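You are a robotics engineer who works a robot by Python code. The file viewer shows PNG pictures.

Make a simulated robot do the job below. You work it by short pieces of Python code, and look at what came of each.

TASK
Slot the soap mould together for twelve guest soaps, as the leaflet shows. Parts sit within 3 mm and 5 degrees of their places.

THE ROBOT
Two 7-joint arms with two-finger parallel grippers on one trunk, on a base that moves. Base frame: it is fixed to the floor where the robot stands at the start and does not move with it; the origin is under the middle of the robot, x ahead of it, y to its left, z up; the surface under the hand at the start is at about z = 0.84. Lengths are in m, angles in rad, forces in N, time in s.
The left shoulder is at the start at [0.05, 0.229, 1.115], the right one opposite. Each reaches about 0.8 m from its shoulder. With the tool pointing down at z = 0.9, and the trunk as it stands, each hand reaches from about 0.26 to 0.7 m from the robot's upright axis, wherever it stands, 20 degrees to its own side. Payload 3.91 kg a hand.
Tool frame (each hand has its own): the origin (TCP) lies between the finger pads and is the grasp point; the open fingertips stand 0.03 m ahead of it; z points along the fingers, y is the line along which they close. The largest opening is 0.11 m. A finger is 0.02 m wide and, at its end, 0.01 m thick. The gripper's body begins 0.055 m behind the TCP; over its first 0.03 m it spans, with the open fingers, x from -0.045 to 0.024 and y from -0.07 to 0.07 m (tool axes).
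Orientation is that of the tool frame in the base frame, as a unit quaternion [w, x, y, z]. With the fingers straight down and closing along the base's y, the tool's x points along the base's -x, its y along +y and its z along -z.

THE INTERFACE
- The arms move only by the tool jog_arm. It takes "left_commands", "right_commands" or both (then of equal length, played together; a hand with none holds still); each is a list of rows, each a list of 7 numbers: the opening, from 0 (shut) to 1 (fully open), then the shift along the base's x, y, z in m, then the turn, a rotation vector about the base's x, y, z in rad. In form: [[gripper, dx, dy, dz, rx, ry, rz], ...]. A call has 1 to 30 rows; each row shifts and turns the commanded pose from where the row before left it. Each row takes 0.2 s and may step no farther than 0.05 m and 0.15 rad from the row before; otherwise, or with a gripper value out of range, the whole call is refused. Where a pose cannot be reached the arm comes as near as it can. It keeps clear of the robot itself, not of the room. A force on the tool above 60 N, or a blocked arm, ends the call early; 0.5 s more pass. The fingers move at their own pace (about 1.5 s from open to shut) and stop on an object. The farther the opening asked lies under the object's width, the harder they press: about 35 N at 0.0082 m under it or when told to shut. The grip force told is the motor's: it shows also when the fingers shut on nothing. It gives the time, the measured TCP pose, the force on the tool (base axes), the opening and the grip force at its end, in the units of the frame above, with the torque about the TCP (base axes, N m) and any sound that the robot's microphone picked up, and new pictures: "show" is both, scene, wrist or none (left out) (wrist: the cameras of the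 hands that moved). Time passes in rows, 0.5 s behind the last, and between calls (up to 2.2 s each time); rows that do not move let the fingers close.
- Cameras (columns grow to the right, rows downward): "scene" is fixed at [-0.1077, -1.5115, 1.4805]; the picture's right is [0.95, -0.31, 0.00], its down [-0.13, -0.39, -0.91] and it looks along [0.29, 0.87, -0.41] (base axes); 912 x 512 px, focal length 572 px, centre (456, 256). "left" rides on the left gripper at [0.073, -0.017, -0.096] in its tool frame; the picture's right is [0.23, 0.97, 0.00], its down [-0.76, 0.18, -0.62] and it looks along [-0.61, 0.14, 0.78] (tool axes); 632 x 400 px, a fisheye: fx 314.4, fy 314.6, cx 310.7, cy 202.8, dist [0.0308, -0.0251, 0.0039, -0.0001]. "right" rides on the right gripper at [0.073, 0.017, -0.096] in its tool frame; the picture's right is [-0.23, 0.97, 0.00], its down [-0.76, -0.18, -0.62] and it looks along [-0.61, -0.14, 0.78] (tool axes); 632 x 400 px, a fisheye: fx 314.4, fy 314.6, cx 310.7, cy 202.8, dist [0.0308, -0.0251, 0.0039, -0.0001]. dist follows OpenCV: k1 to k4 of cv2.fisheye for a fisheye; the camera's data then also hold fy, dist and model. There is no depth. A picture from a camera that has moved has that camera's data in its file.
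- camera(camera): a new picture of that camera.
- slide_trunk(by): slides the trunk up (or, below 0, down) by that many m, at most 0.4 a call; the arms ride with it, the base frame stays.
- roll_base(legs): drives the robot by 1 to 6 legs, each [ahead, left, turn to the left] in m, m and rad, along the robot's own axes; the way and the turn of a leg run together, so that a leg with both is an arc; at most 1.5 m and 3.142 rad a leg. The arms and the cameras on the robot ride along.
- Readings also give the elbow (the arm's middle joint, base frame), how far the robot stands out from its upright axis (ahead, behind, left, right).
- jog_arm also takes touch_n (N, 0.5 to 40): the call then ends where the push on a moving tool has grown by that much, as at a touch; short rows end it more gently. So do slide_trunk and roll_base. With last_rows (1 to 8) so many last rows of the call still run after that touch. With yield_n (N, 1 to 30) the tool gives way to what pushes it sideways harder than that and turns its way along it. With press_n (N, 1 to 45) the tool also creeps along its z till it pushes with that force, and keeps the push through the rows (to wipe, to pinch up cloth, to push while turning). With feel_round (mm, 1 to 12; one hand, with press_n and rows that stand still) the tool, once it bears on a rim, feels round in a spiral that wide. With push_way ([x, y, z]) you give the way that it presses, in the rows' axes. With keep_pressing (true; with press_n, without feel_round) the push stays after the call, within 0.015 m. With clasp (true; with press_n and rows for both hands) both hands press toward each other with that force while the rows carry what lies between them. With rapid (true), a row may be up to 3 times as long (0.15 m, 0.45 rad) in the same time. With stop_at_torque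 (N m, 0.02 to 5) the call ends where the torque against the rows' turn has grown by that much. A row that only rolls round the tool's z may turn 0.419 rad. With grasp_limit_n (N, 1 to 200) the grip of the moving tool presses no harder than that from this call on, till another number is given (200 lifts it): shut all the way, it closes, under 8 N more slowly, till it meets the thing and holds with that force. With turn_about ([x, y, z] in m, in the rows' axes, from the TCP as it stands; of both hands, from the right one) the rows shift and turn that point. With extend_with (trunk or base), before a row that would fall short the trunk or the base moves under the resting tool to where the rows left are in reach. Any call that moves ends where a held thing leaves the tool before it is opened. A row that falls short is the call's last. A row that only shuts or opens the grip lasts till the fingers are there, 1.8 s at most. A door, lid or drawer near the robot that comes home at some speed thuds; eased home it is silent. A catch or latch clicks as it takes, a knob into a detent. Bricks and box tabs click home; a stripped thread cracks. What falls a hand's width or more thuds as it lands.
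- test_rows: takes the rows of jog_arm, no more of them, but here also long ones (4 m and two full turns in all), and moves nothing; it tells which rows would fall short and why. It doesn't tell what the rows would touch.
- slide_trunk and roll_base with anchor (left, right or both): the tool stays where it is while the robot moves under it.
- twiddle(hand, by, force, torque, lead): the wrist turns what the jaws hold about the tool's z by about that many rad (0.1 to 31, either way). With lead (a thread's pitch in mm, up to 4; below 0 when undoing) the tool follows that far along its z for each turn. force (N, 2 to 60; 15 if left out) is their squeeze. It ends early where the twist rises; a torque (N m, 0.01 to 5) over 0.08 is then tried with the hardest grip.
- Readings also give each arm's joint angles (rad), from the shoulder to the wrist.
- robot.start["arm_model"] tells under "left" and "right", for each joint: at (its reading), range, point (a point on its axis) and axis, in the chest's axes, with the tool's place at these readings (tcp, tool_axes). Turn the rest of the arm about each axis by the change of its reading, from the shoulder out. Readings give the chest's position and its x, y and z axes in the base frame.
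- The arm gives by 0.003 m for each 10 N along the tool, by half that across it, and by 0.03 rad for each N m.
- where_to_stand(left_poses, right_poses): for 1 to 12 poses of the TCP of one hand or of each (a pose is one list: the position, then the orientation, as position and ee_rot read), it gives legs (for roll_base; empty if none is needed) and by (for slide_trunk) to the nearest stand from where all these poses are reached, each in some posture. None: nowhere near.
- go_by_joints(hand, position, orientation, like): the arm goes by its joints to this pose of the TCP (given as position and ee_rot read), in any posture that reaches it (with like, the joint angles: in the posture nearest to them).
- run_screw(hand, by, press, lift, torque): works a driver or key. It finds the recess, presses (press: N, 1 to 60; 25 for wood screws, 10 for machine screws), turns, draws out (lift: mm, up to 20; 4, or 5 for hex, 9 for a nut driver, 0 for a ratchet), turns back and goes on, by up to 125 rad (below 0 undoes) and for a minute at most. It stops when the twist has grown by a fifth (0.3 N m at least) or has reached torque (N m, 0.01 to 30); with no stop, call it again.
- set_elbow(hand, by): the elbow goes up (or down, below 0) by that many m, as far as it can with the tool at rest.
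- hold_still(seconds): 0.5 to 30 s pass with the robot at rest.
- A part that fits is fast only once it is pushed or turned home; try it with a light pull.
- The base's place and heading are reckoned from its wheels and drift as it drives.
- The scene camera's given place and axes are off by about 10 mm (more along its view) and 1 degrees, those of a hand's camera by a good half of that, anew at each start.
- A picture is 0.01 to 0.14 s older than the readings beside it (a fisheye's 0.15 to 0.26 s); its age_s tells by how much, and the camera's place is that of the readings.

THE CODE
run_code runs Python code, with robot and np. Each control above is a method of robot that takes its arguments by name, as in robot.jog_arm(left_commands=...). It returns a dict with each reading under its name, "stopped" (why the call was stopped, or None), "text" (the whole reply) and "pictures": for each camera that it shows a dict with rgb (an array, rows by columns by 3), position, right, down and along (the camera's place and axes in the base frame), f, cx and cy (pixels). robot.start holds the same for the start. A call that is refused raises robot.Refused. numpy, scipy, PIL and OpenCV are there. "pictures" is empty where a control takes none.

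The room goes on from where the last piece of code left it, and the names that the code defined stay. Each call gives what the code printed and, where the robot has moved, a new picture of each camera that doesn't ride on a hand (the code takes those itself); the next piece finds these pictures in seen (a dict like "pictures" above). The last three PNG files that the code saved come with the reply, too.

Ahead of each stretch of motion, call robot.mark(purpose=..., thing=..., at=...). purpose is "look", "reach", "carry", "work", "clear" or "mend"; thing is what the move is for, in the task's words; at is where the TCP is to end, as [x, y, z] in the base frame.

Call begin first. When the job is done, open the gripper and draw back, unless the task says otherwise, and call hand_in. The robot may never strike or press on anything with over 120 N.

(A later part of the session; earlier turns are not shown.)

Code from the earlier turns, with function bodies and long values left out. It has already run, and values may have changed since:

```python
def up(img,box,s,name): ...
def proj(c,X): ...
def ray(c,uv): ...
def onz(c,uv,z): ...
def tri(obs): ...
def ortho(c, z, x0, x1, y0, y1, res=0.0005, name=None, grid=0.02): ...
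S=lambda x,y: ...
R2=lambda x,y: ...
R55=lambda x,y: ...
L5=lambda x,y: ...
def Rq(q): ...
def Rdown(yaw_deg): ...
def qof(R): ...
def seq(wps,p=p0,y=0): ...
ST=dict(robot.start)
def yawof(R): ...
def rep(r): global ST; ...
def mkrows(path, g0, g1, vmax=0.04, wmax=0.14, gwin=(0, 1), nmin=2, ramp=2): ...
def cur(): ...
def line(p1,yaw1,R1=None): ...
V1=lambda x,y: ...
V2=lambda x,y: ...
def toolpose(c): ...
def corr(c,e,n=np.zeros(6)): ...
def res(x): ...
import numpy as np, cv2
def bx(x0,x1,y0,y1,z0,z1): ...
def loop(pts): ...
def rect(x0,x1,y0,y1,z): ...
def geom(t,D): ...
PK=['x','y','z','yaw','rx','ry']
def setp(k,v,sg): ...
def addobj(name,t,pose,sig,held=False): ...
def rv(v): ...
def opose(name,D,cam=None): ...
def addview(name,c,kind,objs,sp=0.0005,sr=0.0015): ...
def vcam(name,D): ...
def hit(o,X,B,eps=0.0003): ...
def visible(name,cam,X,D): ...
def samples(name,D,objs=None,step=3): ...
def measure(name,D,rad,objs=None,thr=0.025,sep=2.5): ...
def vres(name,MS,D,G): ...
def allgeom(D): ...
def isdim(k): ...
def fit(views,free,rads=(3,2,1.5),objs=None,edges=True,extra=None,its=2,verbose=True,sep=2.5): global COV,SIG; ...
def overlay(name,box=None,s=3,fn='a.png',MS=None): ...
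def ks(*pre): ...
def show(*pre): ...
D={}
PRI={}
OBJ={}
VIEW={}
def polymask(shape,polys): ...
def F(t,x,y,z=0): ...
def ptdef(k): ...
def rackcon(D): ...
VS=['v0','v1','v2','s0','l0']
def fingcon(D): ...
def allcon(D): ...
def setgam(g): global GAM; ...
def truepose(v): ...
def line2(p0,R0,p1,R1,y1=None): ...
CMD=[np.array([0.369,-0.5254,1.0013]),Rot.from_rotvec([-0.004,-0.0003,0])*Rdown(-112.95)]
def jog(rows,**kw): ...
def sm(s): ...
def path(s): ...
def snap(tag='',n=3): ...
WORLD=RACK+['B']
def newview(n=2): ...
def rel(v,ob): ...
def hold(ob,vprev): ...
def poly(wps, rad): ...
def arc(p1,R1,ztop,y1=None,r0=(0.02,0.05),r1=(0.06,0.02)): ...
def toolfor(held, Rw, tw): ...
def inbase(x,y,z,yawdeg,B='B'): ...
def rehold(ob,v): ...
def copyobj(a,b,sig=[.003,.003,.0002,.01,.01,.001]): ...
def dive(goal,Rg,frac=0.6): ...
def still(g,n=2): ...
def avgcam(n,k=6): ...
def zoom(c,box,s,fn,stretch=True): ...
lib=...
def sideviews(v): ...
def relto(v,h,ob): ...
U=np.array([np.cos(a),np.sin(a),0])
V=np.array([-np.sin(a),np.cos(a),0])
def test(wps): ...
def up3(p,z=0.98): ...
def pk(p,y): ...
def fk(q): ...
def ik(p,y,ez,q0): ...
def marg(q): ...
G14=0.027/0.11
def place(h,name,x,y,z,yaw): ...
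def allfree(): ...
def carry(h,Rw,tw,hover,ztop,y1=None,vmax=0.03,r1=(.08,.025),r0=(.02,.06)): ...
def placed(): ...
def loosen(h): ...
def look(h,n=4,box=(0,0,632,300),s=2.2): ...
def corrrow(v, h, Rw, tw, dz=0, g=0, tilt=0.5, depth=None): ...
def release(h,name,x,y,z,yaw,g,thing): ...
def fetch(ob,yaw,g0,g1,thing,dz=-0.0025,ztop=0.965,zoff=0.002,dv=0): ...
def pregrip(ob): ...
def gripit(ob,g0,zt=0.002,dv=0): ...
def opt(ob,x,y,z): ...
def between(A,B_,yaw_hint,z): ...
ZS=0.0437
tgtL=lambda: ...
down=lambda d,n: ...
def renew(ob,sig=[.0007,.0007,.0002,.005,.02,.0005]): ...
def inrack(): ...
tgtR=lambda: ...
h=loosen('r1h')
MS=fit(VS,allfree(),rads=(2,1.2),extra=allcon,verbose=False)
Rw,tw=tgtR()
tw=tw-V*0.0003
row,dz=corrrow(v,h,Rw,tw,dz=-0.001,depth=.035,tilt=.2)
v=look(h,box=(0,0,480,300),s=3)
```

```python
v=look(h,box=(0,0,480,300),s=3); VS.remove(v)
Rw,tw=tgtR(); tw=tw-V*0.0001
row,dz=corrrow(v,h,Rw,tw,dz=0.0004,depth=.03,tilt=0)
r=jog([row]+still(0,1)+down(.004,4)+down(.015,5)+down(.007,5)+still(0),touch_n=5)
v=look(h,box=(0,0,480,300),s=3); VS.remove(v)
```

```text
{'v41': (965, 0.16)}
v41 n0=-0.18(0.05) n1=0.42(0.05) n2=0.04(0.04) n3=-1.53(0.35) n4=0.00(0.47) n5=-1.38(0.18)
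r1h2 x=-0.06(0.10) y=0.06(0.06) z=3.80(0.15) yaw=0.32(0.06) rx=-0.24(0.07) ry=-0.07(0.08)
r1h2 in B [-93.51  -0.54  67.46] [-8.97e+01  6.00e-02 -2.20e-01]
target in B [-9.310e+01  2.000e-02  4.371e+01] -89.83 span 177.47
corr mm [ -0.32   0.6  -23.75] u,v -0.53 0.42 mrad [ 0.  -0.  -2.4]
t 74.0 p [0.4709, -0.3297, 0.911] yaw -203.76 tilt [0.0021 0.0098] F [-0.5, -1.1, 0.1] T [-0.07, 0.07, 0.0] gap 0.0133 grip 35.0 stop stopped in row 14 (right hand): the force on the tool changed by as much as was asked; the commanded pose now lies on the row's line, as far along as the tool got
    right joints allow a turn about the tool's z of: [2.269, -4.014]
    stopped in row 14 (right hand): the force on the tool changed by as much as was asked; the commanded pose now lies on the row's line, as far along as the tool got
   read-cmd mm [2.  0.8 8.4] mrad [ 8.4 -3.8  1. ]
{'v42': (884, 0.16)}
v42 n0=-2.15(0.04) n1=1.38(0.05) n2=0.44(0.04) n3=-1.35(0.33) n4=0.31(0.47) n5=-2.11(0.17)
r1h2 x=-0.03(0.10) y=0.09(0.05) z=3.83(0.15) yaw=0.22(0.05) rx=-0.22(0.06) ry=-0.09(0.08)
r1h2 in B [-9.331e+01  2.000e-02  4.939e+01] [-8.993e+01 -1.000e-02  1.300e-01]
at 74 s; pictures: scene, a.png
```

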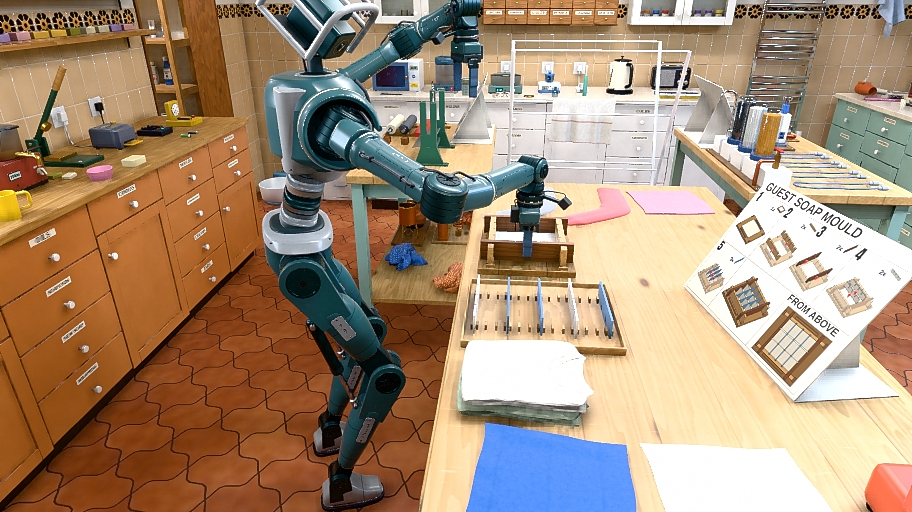

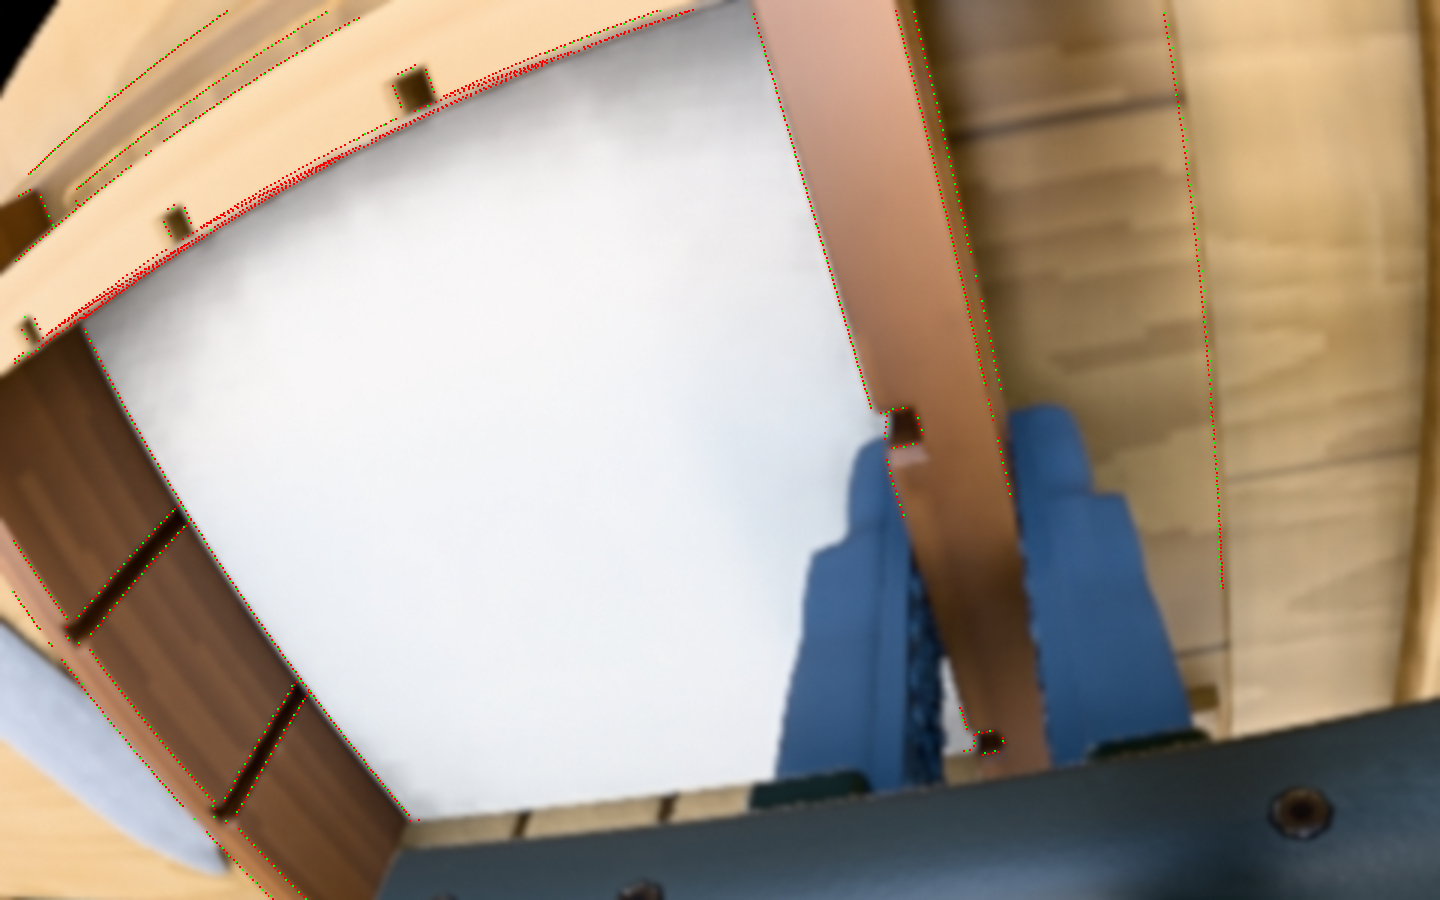

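```python
CMD[:]=truepose(v)
d=-V*0.0005
r=jog([[0,d[0],d[1],0.0004,*(-0.004*U)]]+still(0,1)+down(.003,3)+down(.0055,4)+still(0),touch_n=5)
v=look(h,box=(0,0,480,300),s=3); VS.remove(v)
```

```text
t 76.4 p [0.4699, -0.3307, 0.9068] yaw -203.65 tilt [-0.0008 -0.0039] F [1.6, -0.9, 0.3] T [0.0, -0.01, 0.0] gap 0.0133 grip 35.2 stop stopped in row 10 (right hand): the force on the tool changed by as much as was asked; the commanded pose now lies on the row's line, as far along as the tool got
    right joints allow a turn about the tool's z of: [2.269, -4.014]
    stopped in row 10 (right hand): the force on the tool changed by as much as was asked; the commanded pose now lies on the row's line, as far along as the tool got
   read-cmd mm [1.4 0.5 4.8] mrad [-6.5  0.6  3.1]
{'v43': (747, 0.28)}
v43 n0=-0.94(0.05) n1=0.56(0.05) n2=-1.77(0.05) n3=5.36(0.36) n4=-2.93(0.68) n5=3.43(0.25)
r1h2 x=-0.04(0.10) y=0.08(0.05) z=3.83(0.15) yaw=0.23(0.05) rx=-0.06(0.17) ry=-0.08(0.08)
r1h2 in B [-92.85  -0.25  42.88] [-8.978e+01  2.000e-02  2.100e-01]
at 76 s; pictures: scene, a.png
```

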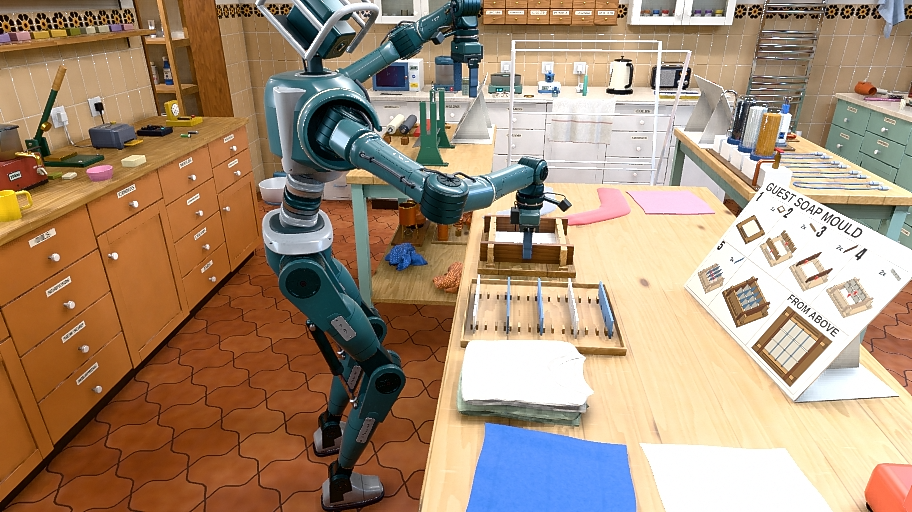

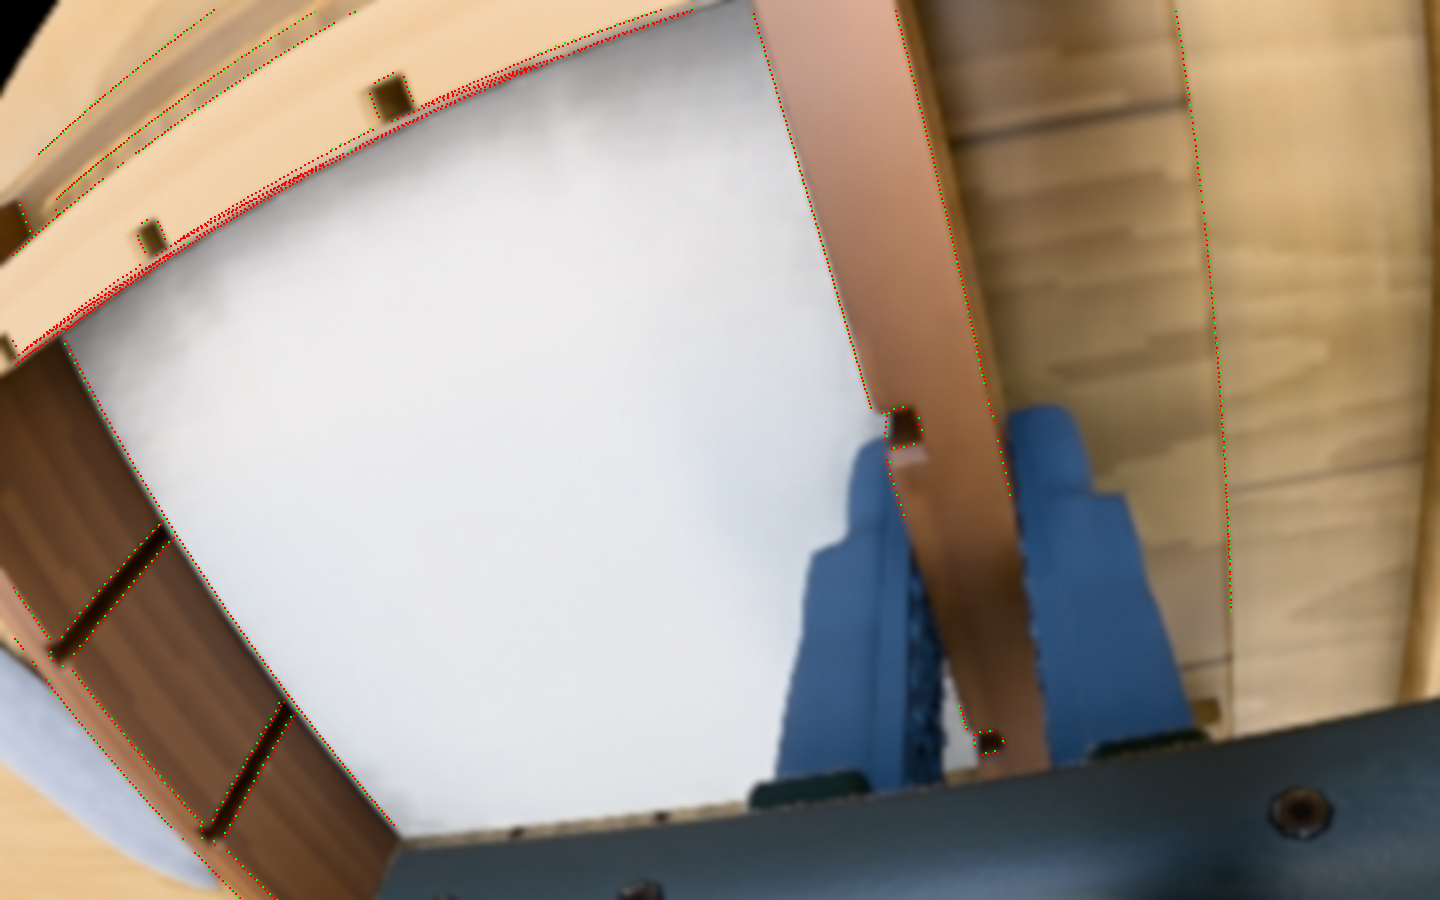

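```python
def renewP(ob,new,sig=[.0004,.0004,.0003,.003,.008,.002]):
    copyobj(ob,new,sig); WORLD[WORLD.index(ob)]=new
renewP('PN','PN2');renewP('PF','PF2');renewP('RL','RL2')
for o in('PN2','PF2','RL2'): setp(o+'.z',D['B.z']+.0436,.0003); setp(o+'.ry',0,.001); setp(o+'.rx',0,.004)
G4=0.018/.11
v=release(h,'RR',-0.0936,0,ZS,-90,G14,'second end wall of the soap mould')
r=fetch('w1',-113.8,G14,G4,'first white divider of the soap mould',zoff=0)
v=pregrip('w1'); print(ST['right_joint angles'])
```

```text
t 76.9 p [0.4699, -0.3306, 0.9068] yaw -203.65 tilt [-0.0008 -0.0039] F [-0.2, 0.3, -0.1] T [0.03, 0.01, 0.0] gap 0.0262 grip 0.2 stop None
    left_mean force: [0.13, -0.05, -0.24]
    right_mean force: [-0.01, -0.16, 0.01]
    right joints allow a turn about the tool's z of: [2.269, -4.014]
   read-cmd mm [0.  0.1 0. ] mrad [0. 0. 0.]
{'v44': (781, 0.42)}
RR in B [-92.51  -0.26  42.45] [-8.978e+01 -2.000e-02 -3.200e-01]
18 every row is in reach
t 80.8 p [0.2735, -0.4978, 0.8881] yaw -113.83 tilt [ 0.0055 -0.0012] F [0.2, -0.7, -0.6] T [0.01, 0.0, -0.01] gap 0.0173 grip 0.1 stop None
    right joints allow a turn about the tool's z of: [3.84, -1.92]
   read-cmd mm [-0.8  0.1  2.4] mrad [-1.2 -5.5 -3.4]
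{'v45': (693, 0.14)}
before grip [1.24 0.15 1.3 ] [0.24 0.12 0.35]
[0.824, 1.791, -1.353, 1.977, -1.639, 1.033, -0.93]
at 81 s; pictures: scene, b.png, a.png
```

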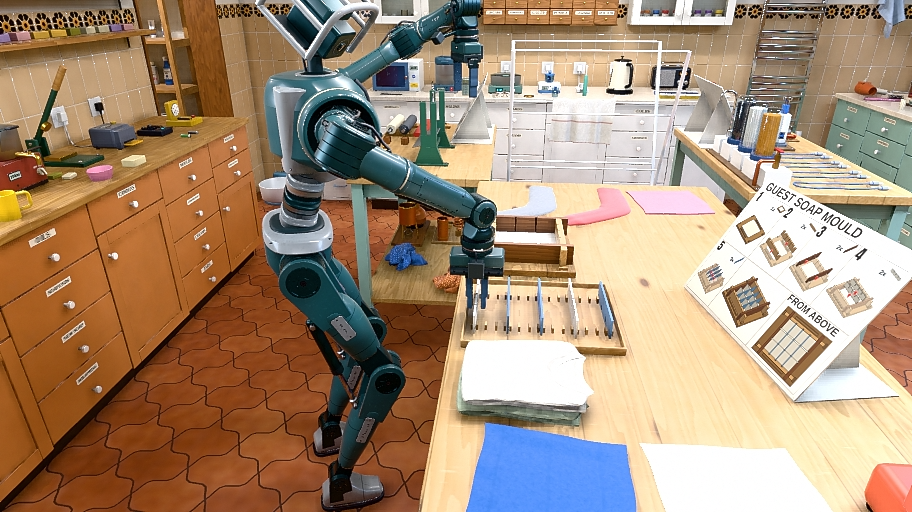

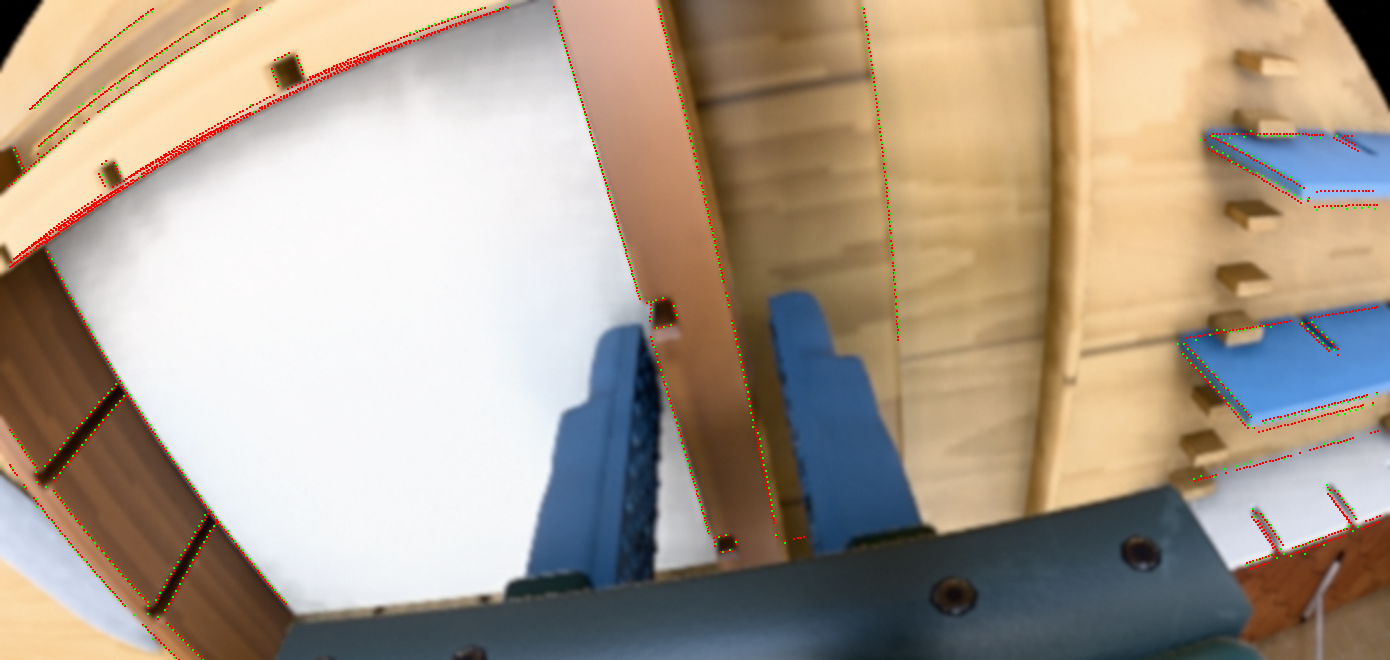

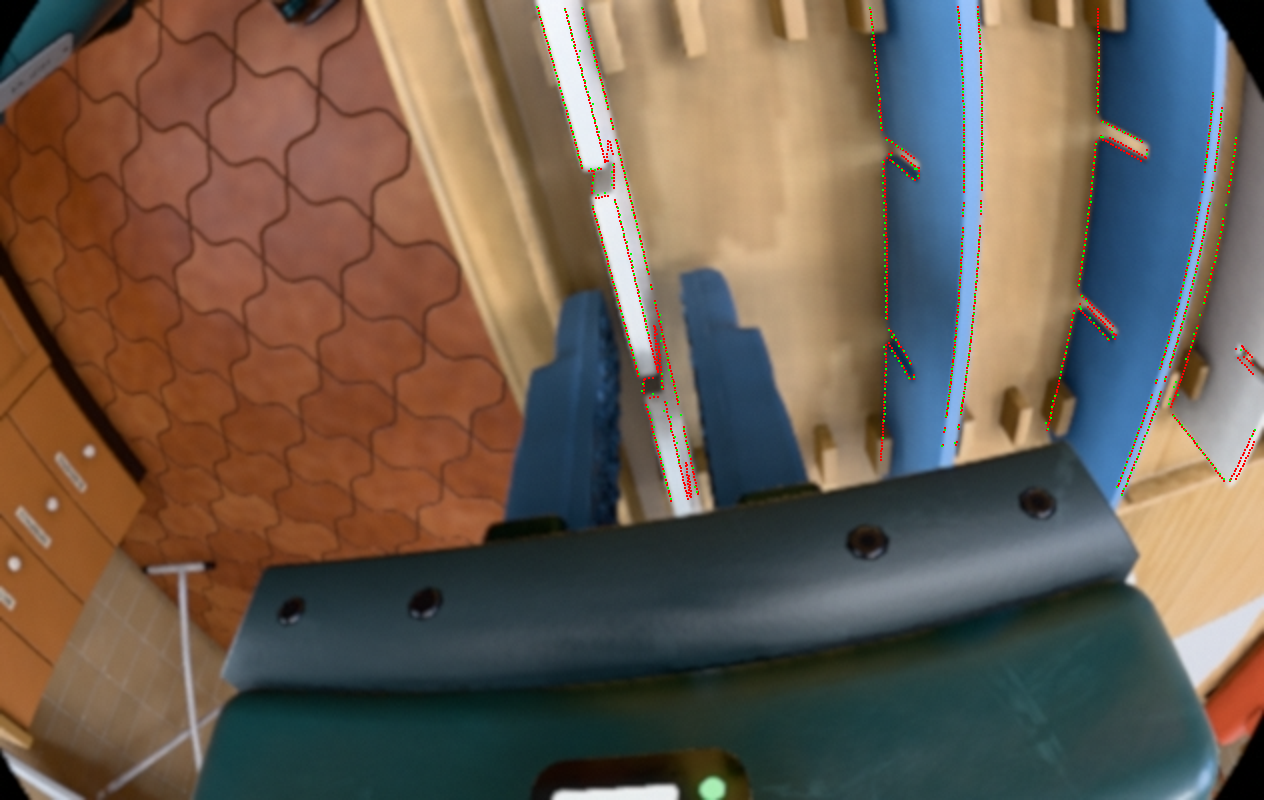

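```python
def retire(ob,tag,views,sig):
    old=ob+tag; OBJ[old]=dict(OBJ[ob])
    for k in PK: D[old+'.'+k]=D[ob+'.'+k]; PRI[old+'.'+k]=PRI[ob+'.'+k]
    for x in VIEW:
        if x not in views: VIEW[x]['objs']=[old if o==ob else o for o in VIEW[x]['objs']]
    for k,s_ in zip(PK,sig): PRI[ob+'.'+k]=(D[ob+'.'+k],s_)
retire('B','o',['v44','v45'],[.0007,.0007,.0003,.004,.0002,.0002])
WALLS=['PN2','PF2','RL2','RR']
def wallcon(D):
    r=[(D['B.z']-D['Bo.z'])/5e-5]
    for o in WALLS+['PN','PF','RL']: r.append((D[o+'.z']-D[OBJ[o]['t']+'.H']-D['B.z']+D['base.FH'])/.0002)
    return r
def allcon(D): return rackcon(D)+fingcon(D)+wallcon(D)
setp('RR.ry',0,.001); setp('RR.rx',0,.004); setp('RR.z',D['B.z']+.0436,.0003)
MS=fit(['v44'],ks('v44','B',*WALLS),rads=(4,3,2,1.5,1.2),extra=wallcon); show('B','Bo','v44')
for o in WALLS: relto('v44',o,'B')
overlay('v44',(0,0,632,300),s=2.2,MS=MS,fn='b.png')
v=gripit('w1',G4)
```

```text
{'v44': (903, 0.13)}
B x=506.74(0.17) y=-246.98(0.15) z=864.67(0.04) yaw=66.29(0.10) rx=-0.01(0.01) ry=-0.01(0.01)
Bo x=506.21(0.00) y=-245.21(0.00) z=864.53(0.00) yaw=66.33(0.00) rx=-0.01(0.00) ry=-0.01(0.00)
v44 n0=-1.60(0.11) n1=0.35(0.13) n2=-0.62(0.07) n3=-4.13(0.63) n4=1.24(0.65) n5=1.65(0.60)
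PN2 in B [ 1.45 89.64 43.33] [ 1.7992e+02 -0.0000e+00 -5.0000e-02]
PF2 in B [  1.68 -87.44  43.18] [-0.16  0.01  0.01]
RL2 in B [95.16  0.67 43.48] [ 9.014e+01 -1.000e-02 -7.000e-02]
RR in B [-91.84   1.67  43.45] [-89.95   0.    -0.45]
{'v46': (693, 0.14)}
before grip [1.19 0.15 1.28] [0.25 0.1  0.34]
corr [ 0.41  0.93 -0.61] 0.0008
t 81.6 p [0.2736, -0.4979, 0.888] yaw -113.83 tilt [ 0.0055 -0.0012] F [-0.4, -0.4, 0.5] T [0.0, 0.05, -0.01] gap 0.0033 grip 35.0 stop None
    left_mean force: [0.16, -0.28, -0.03]
    right_mean force: [0.08, -0.26, 0.18]
    right joints allow a turn about the tool's z of: [3.84, -1.92]
   read-cmd mm [-0.7  0.   2.3] mrad [-1.2 -5.5 -3.4]
{'v47': (642, 0.11)}
v47 n0=-0.09(0.06) n1=-0.46(0.15) n2=-2.11(0.16) n3=-3.43(1.05) n4=-1.82(0.93) n5=0.83(0.67)
w1h x=1.55(0.10) y=-0.17(0.06) z=1.35(0.19) yaw=0.19(0.07) rx=0.38(0.07) ry=-0.04(0.06)
at 82 s; pictures: scene, b.png, a.png
```

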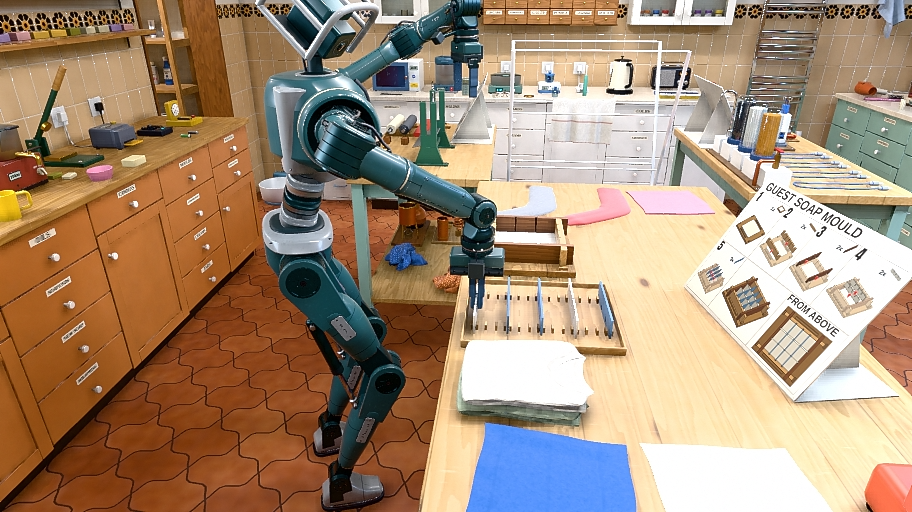

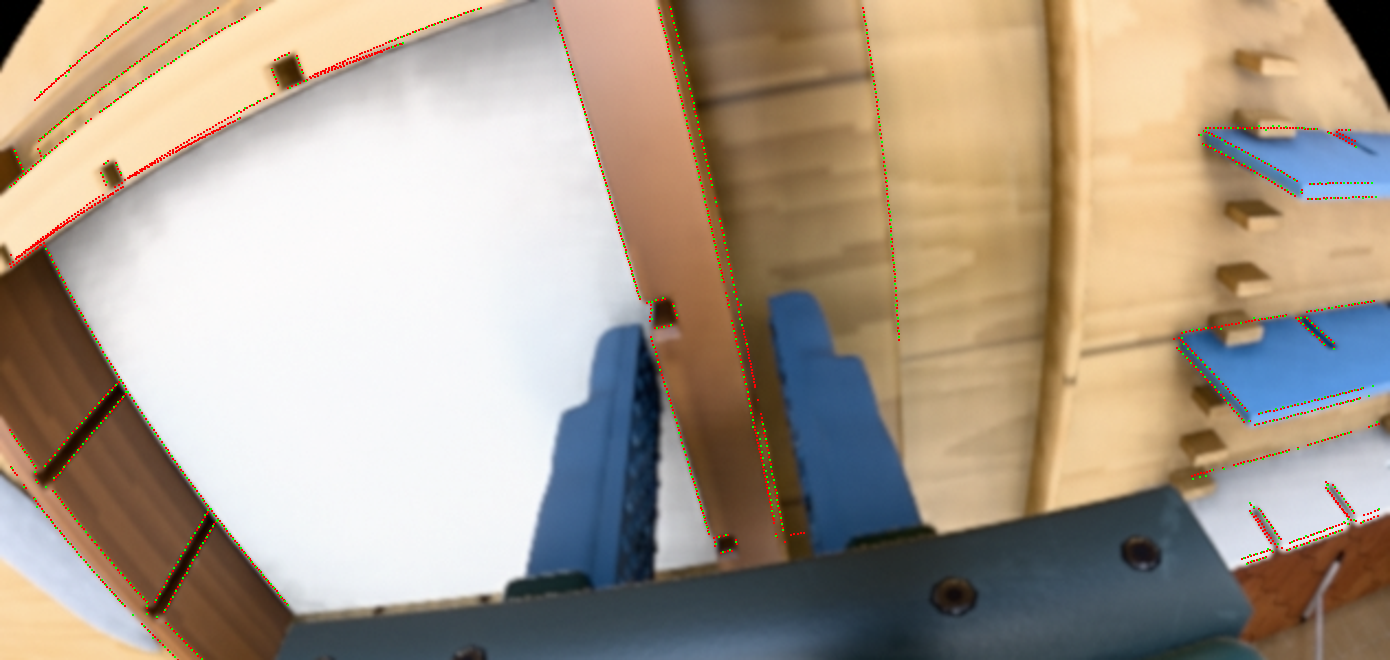

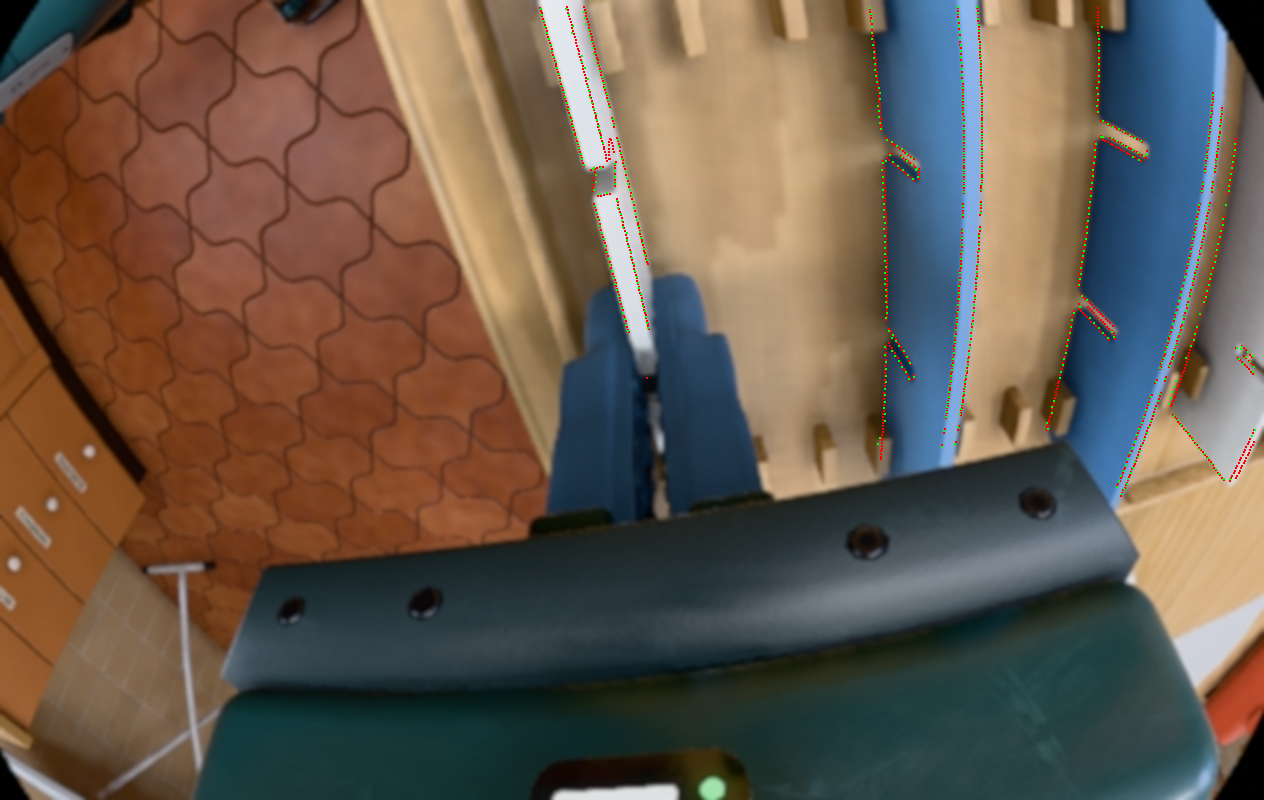

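```python
for k in PK: D['B.'+k]=D['Bo.'+k]; PRI['B.'+k]=(D['Bo.'+k],1e-5 if k!='z' else 1e-3)
lib=lib.replace("if objs and s['ob'] not in objs: continue","if (objs and s['ob'] not in objs) or s['ob'] in SKIP: continue"); exec(lib); SKIP={'B'}
MS=fit(['v44'],ks('v44',*WALLS),rads=(2,1.5,1.2),extra=wallcon)
for o in WALLS: relto('v44',o,'B')
ZD=0.0436
def groove(ob,x,z=0): return opt(ob,x,D[OBJ[ob]['t']+'.T']/2-D['GD']/2,z)
tgtW=lambda s:between(groove('RR',-s*D['pitchB']/2),groove('RL2',s*D['pitchB']/2),0,ZD)
rows,gp=carry('w1h',*tgtW(1),0.0495,0.978,r1=(.08,.015))
robot.mark(purpose='carry',thing='first white divider of the soap mould',at=gp)
r=jog(rows); print(ST['right_joint angles'])
```

```text
{'v44': (726, 0.13)}
PN2 in B [ 0.15 88.41 43.38] [ 1.7987e+02  0.0000e+00 -5.0000e-02]
PF2 in B [  0.16 -88.73  43.24] [-0.21  0.01 -0.01]
RL2 in B [93.78 -0.66 43.55] [ 9.009e+01 -2.000e-02 -5.000e-02]
RR in B [-93.31   0.5   43.52] [-90.    -0.    -0.45]
target in B [ 0.21 27.77 43.6 ] -0.38 span 178.31
21 every row is in reach [ 0.4801 -0.2352  0.9068] -114.23854946838092
t 85.9 p [0.4818, -0.2353, 0.9562] yaw -113.92 tilt [ 0.0039 -0.0023] F [-0.4, -0.2, 0.2] T [-0.01, 0.01, 0.01] gap 0.0033 grip 35.2 stop None
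    left_mean force: [0.05, 0.47, 0.27]
    right_mean force: [0.14, 0.42, -0.35]
    right joints allow a turn about the tool's z of: [3.491, -2.618]
   read-cmd mm [ 1.7 -0.1 -0.1] mrad [1.  1.9 5.5]
[1.124, 0.792, -1.108, 1.698, -1.868, 1.733, -0.344]
at 86 s; pictures: scene
```

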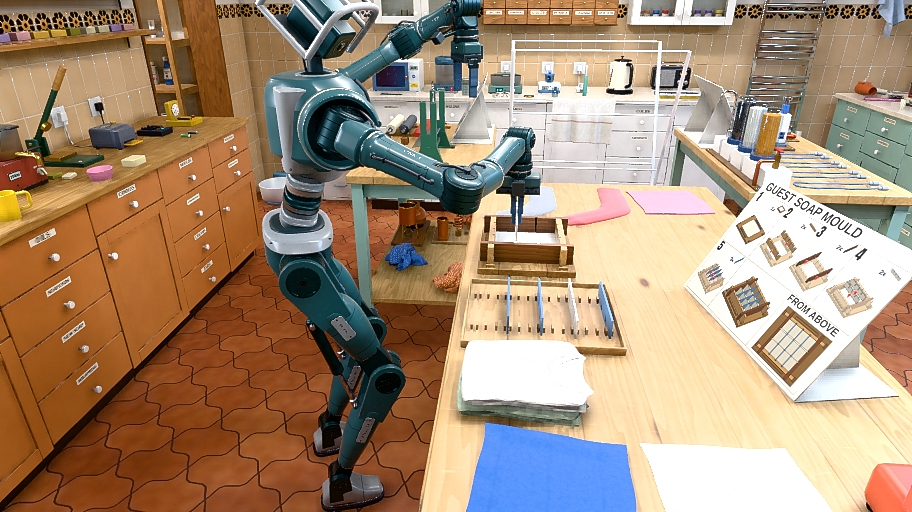

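```python
assert ST['right_finger_gap']>0.002
h=loosen('w1h'); v=look(h)
VS.append('v42')
MS=fit(VS,allfree(),rads=(2,1.2),extra=allcon,verbose=False)
show('E','G','pine','red','white','blue',h,v)
for o in WALLS+[h]: relto(v,o,'B')
overlay(v,(100,0,580,300),s=3,MS=MS); tgtW(1); zoom(VIEW[v]['c'],(240,0,360,100),9,'b.png',False);
```

```text
{'v48': (623, 0.18)}
v48 n0=0.23(0.13) n1=-2.09(0.07) n2=-1.87(0.08) n3=-1.80(0.81) n4=0.35(1.45) n5=0.40(0.38)
w1h2 x=1.62(0.11) y=-0.09(0.07) z=1.30(0.19) yaw=0.00(0.09) rx=0.37(0.14) ry=-0.03(0.09)
w1h2 in B [-1.2  26.83 91.81] [-0.27 -0.04  0.21]
E E0=5.10(0.14) E1=-5.53(0.14) E2=-8.37(0.17) E3=0.39(0.96) E4=-2.11(1.02) E5=-5.58(0.93) Ef=0.71(0.47) Ecx=-86.37(274.20) Ecy=541.13(237.60)
G pitchA=44.35(0.04) pitchB=55.67(0.06) GW=4.91(0.02) GD=5.04(0.02)
pine L=249.58(0.28) T=13.91(0.02) H=49.62(0.10) NX=93.30(0.10) NW=15.19(0.11) ND=24.68(0.12)
red L=229.00(0.23) T=13.77(0.02) H=49.80(0.09) NX=88.72(0.11) NW=15.00(0.14) ND=24.64(0.14)
white L=181.96(0.22) T=3.98(0.02) H=43.58(0.09) NW=4.92(0.05) ND=21.80(0.09)
blue L=172.11(0.18) T=3.90(0.01) H=43.73(0.07) NW=5.14(0.06) ND=21.41(0.10)
w1h2 x=1.58(0.12) y=-0.09(0.10) z=1.32(0.19) yaw=0.02(0.10) rx=0.37(0.14) ry=-0.03(0.09)
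v48 n0=0.41(0.23) n1=-1.75(0.22) n2=-1.19(0.19) n3=-0.98(1.39) n4=0.54(1.80) n5=0.68(1.11)
PN2 in B [ 0.28 88.68 43.53] [ 1.7978e+02 -1.0000e-02  9.0000e-02]
PF2 in B [  0.34 -88.95  43.45] [-0.21  0.01  0.05]
RL2 in B [93.9  -0.75 43.82] [ 9.023e+01 -2.000e-02 -1.300e-01]
RR in B [-93.21   0.36  43.64] [-8.997e+01  2.000e-02 -4.300e-01]
w1h2 in B [-0.87 26.81 92.43] [-0.24 -0.08  0.25]
target in B [ 0.28 27.63 43.6 ] -0.36 span 178.29
at 86 s; pictures: a.png, b.png
```

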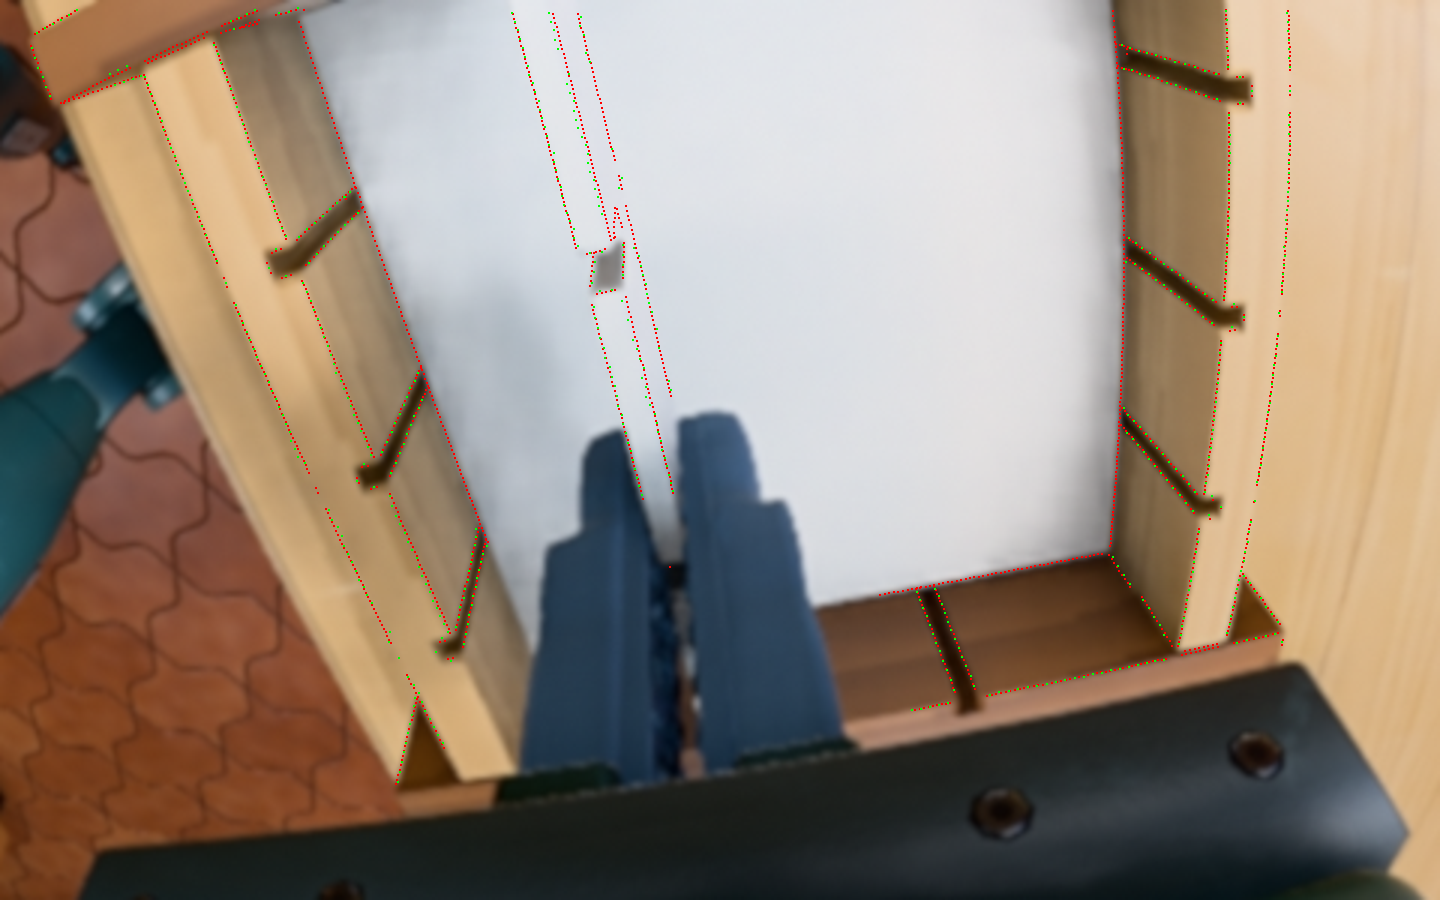

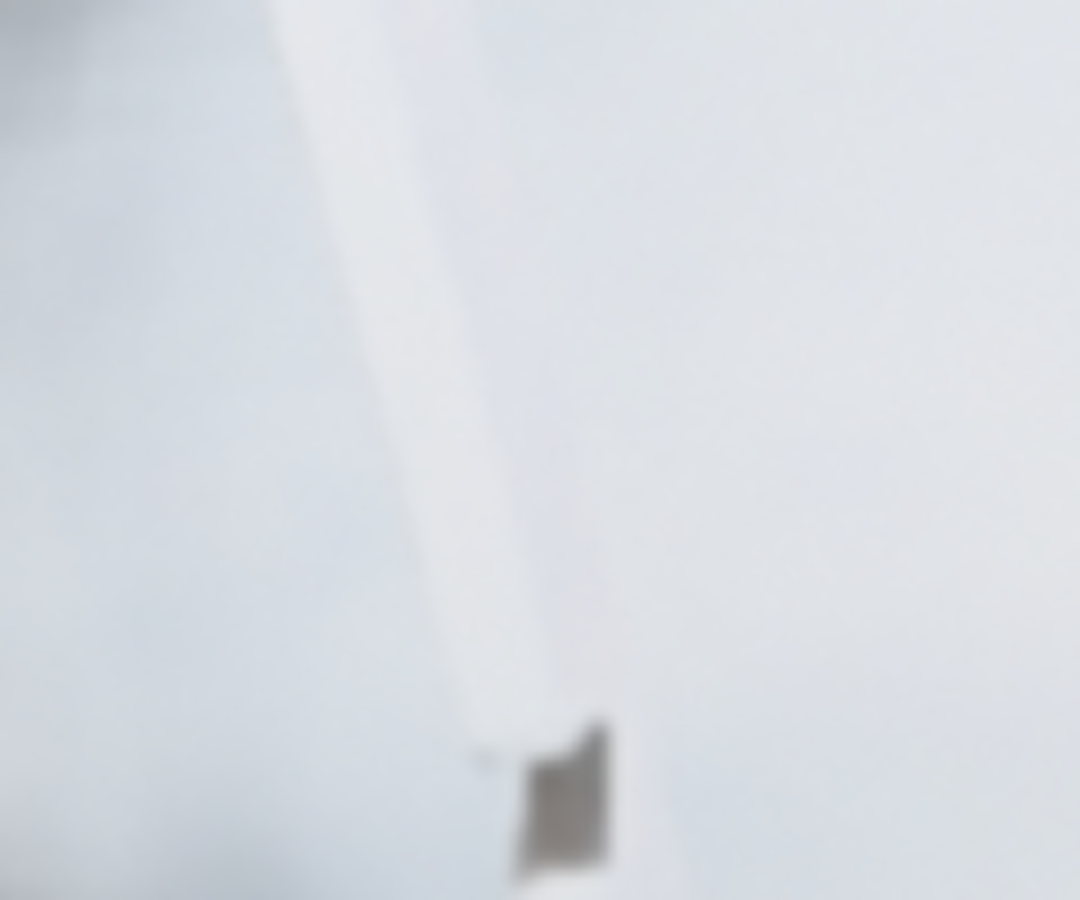

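```python
setp(h+'.yaw',np.radians(.12),.0008); setp(h+'.y',-.00013,.0001); setp(h+'.rx',np.radians(.3),.002)
row,dz=corrrow(v,h,*tgtW(1),dz=-0.002,tilt=.3)
row[1:3]=np.array(row[1:3])*0.8; row[6]*=.8
r=jog([row]+down(.0017,1)+still(0,3),touch_n=3)
v=look(h,box=(100,0,580,300),s=3); VS.remove(v); corrrow(v,h,*tgtW(1),tilt=0);
```

```text
target in B [ 0.28 27.63 43.6 ] -0.36 span 178.29
corr mm [ -0.27   1.33 -48.82] u,v -0.78 1.11 mrad [-0.8 -0.6 -3.9]
t 87.1 p [0.4797, -0.234, 0.9537] yaw -113.83 tilt [ 0.0055 -0.0012] F [-0.1, -0.3, 0.5] T [-0.01, 0.01, -0.02] gap 0.0033 grip 34.6 stop None
    left_mean force: [0.09, -0.11, 0.3]
    right_mean force: [0.09, -0.1, -0.48]
    right joints allow a turn about the tool's z of: [3.491, -2.618]
   read-cmd mm [-0.7  1.6  1.7] mrad [-0.4 -2.3  5. ]
{'v49': (601, 0.14)}
v49 n0=-1.04(0.11) n1=-0.86(0.07) n2=-1.49(0.08) n3=-0.97(0.87) n4=2.99(1.32) n5=0.15(0.33)
w1h2 x=1.60(0.09) y=-0.13(0.04) z=1.30(0.19) yaw=0.10(0.04) rx=0.30(0.10) ry=-0.02(0.09)
w1h2 in B [-0.1  27.95 88.41] [-0.15 -0.07  0.18]
target in B [ 0.28 27.63 43.6 ] -0.36 span 178.29
corr mm [  0.54   0.12 -44.8 ] u,v 0.45 0.33 mrad [-0.  -0.  -3.7]
at 87 s; pictures: scene, a.png
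```

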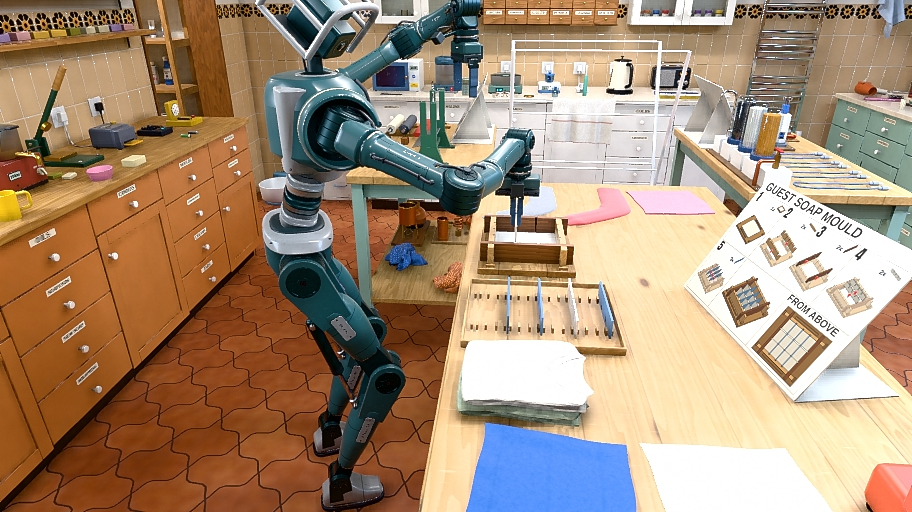

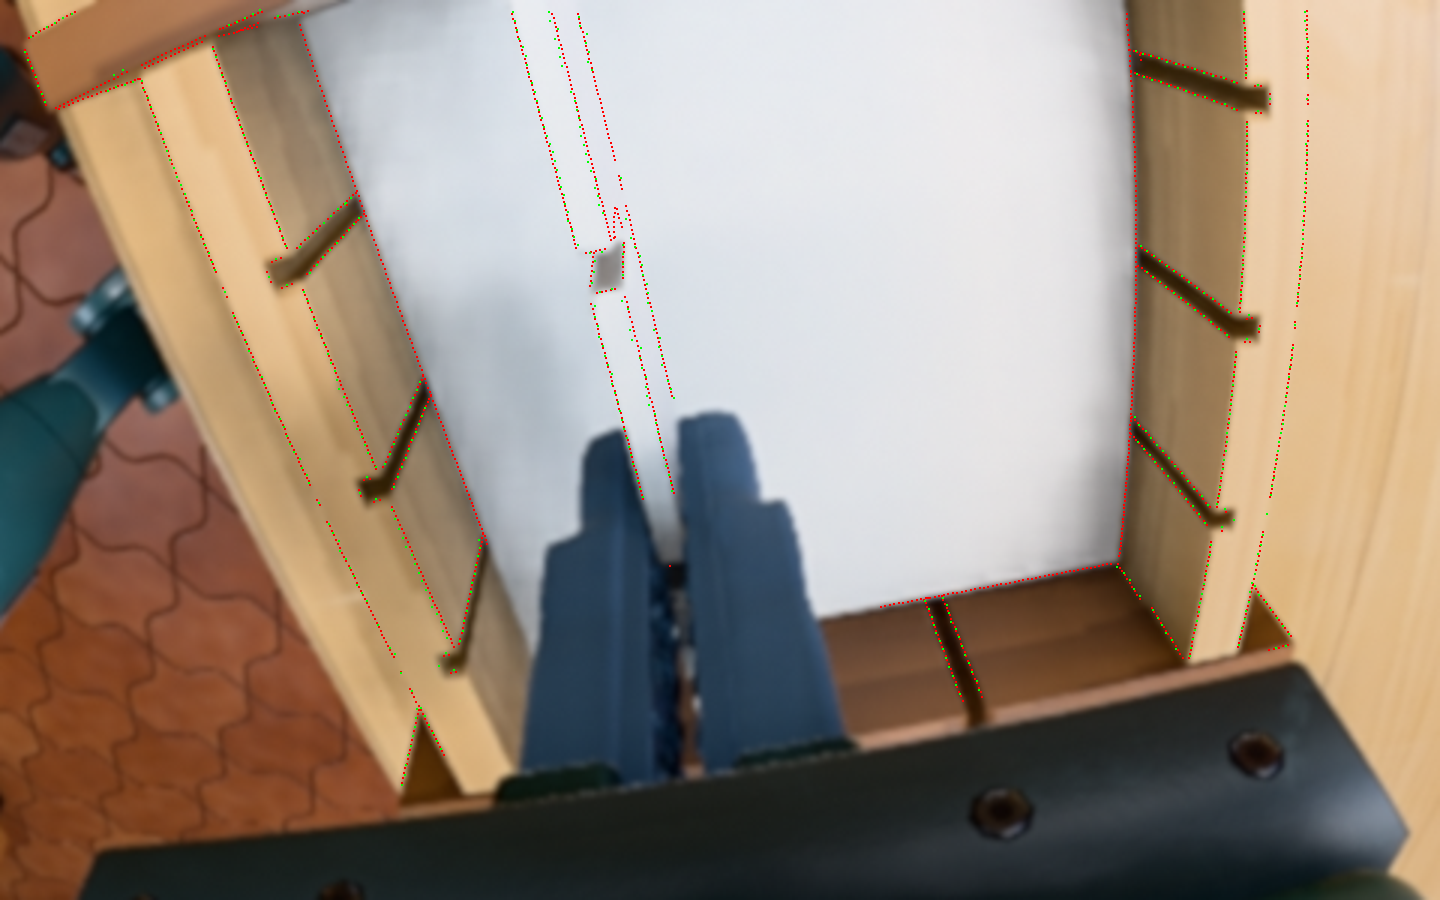

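```python
v=look(h,box=(100,0,580,300),s=3); VS.remove(v)
row,dz=corrrow(v,h,*tgtW(1),dz=-0.0002,tilt=0)
row[1:3]=np.array(row[1:3])*0.7
r=jog([row]+still(0,1)+down(.004,4)+down(.036,9)+down(.007,5)+still(0),touch_n=3.5)
v=look(h,box=(100,0,580,300),s=3); VS.remove(v); corrrow(v,h,*tgtW(1),tilt=0);
```

```text
{'v50': (600, 0.15)}
v50 n0=-1.09(0.11) n1=-0.86(0.07) n2=-1.53(0.08) n3=-0.88(0.86) n4=2.27(1.34) n5=0.26(0.33)
w1h2 x=1.60(0.10) y=-0.14(0.04) z=1.30(0.19) yaw=0.10(0.04) rx=0.30(0.10) ry=-0.02(0.09)
w1h2 in B [-0.12 27.98 88.36] [-0.15 -0.09  0.14]
target in B [ 0.28 27.63 43.6 ] -0.36 span 178.29
corr mm [  0.55   0.13 -44.76] u,v 0.45 0.34 mrad [-0.  -0.  -3.8]
t 91.9 p [0.4806, -0.2345, 0.9084] yaw -114.49 tilt [0.0044 0.0005] F [0.6, 0.1, 0.9] T [0.02, -0.01, 0.01] gap 0.0033 grip 35.1 stop stopped in row 21 (right hand): the force on the tool changed by as much as was asked; the commanded pose now lies on the row's line, as far along as the tool got
    right joints allow a turn about the tool's z of: [3.491, -2.618]
    stopped in row 21 (right hand): the force on the tool changed by as much as was asked; the commanded pose now lies on the row's line, as far along as the tool got
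   read-cmd mm [0.5 0.9 3.9] mrad [ 0.4 -1.3 -6.3]
{'v51': (674, 0.15)}
v51 n0=-1.63(0.05) n1=-0.31(0.04) n2=-1.07(0.05) n3=0.99(0.77) n4=1.64(0.90) n5=0.89(0.30)
w1h2 x=1.59(0.10) y=-0.07(0.04) z=1.39(0.19) yaw=0.15(0.04) rx=0.14(0.06) ry=-0.05(0.08)
w1h2 in B [ 0.07 27.93 43.89] [-0.53 -0.18  0.02]
target in B [ 0.28 27.63 43.6 ] -0.36 span 178.29
corr mm [ 0.31 -0.06 -0.29] u,v 0.31 0.07 mrad [-0.  0.  3.]
at 92 s; pictures: scene, a.png
```

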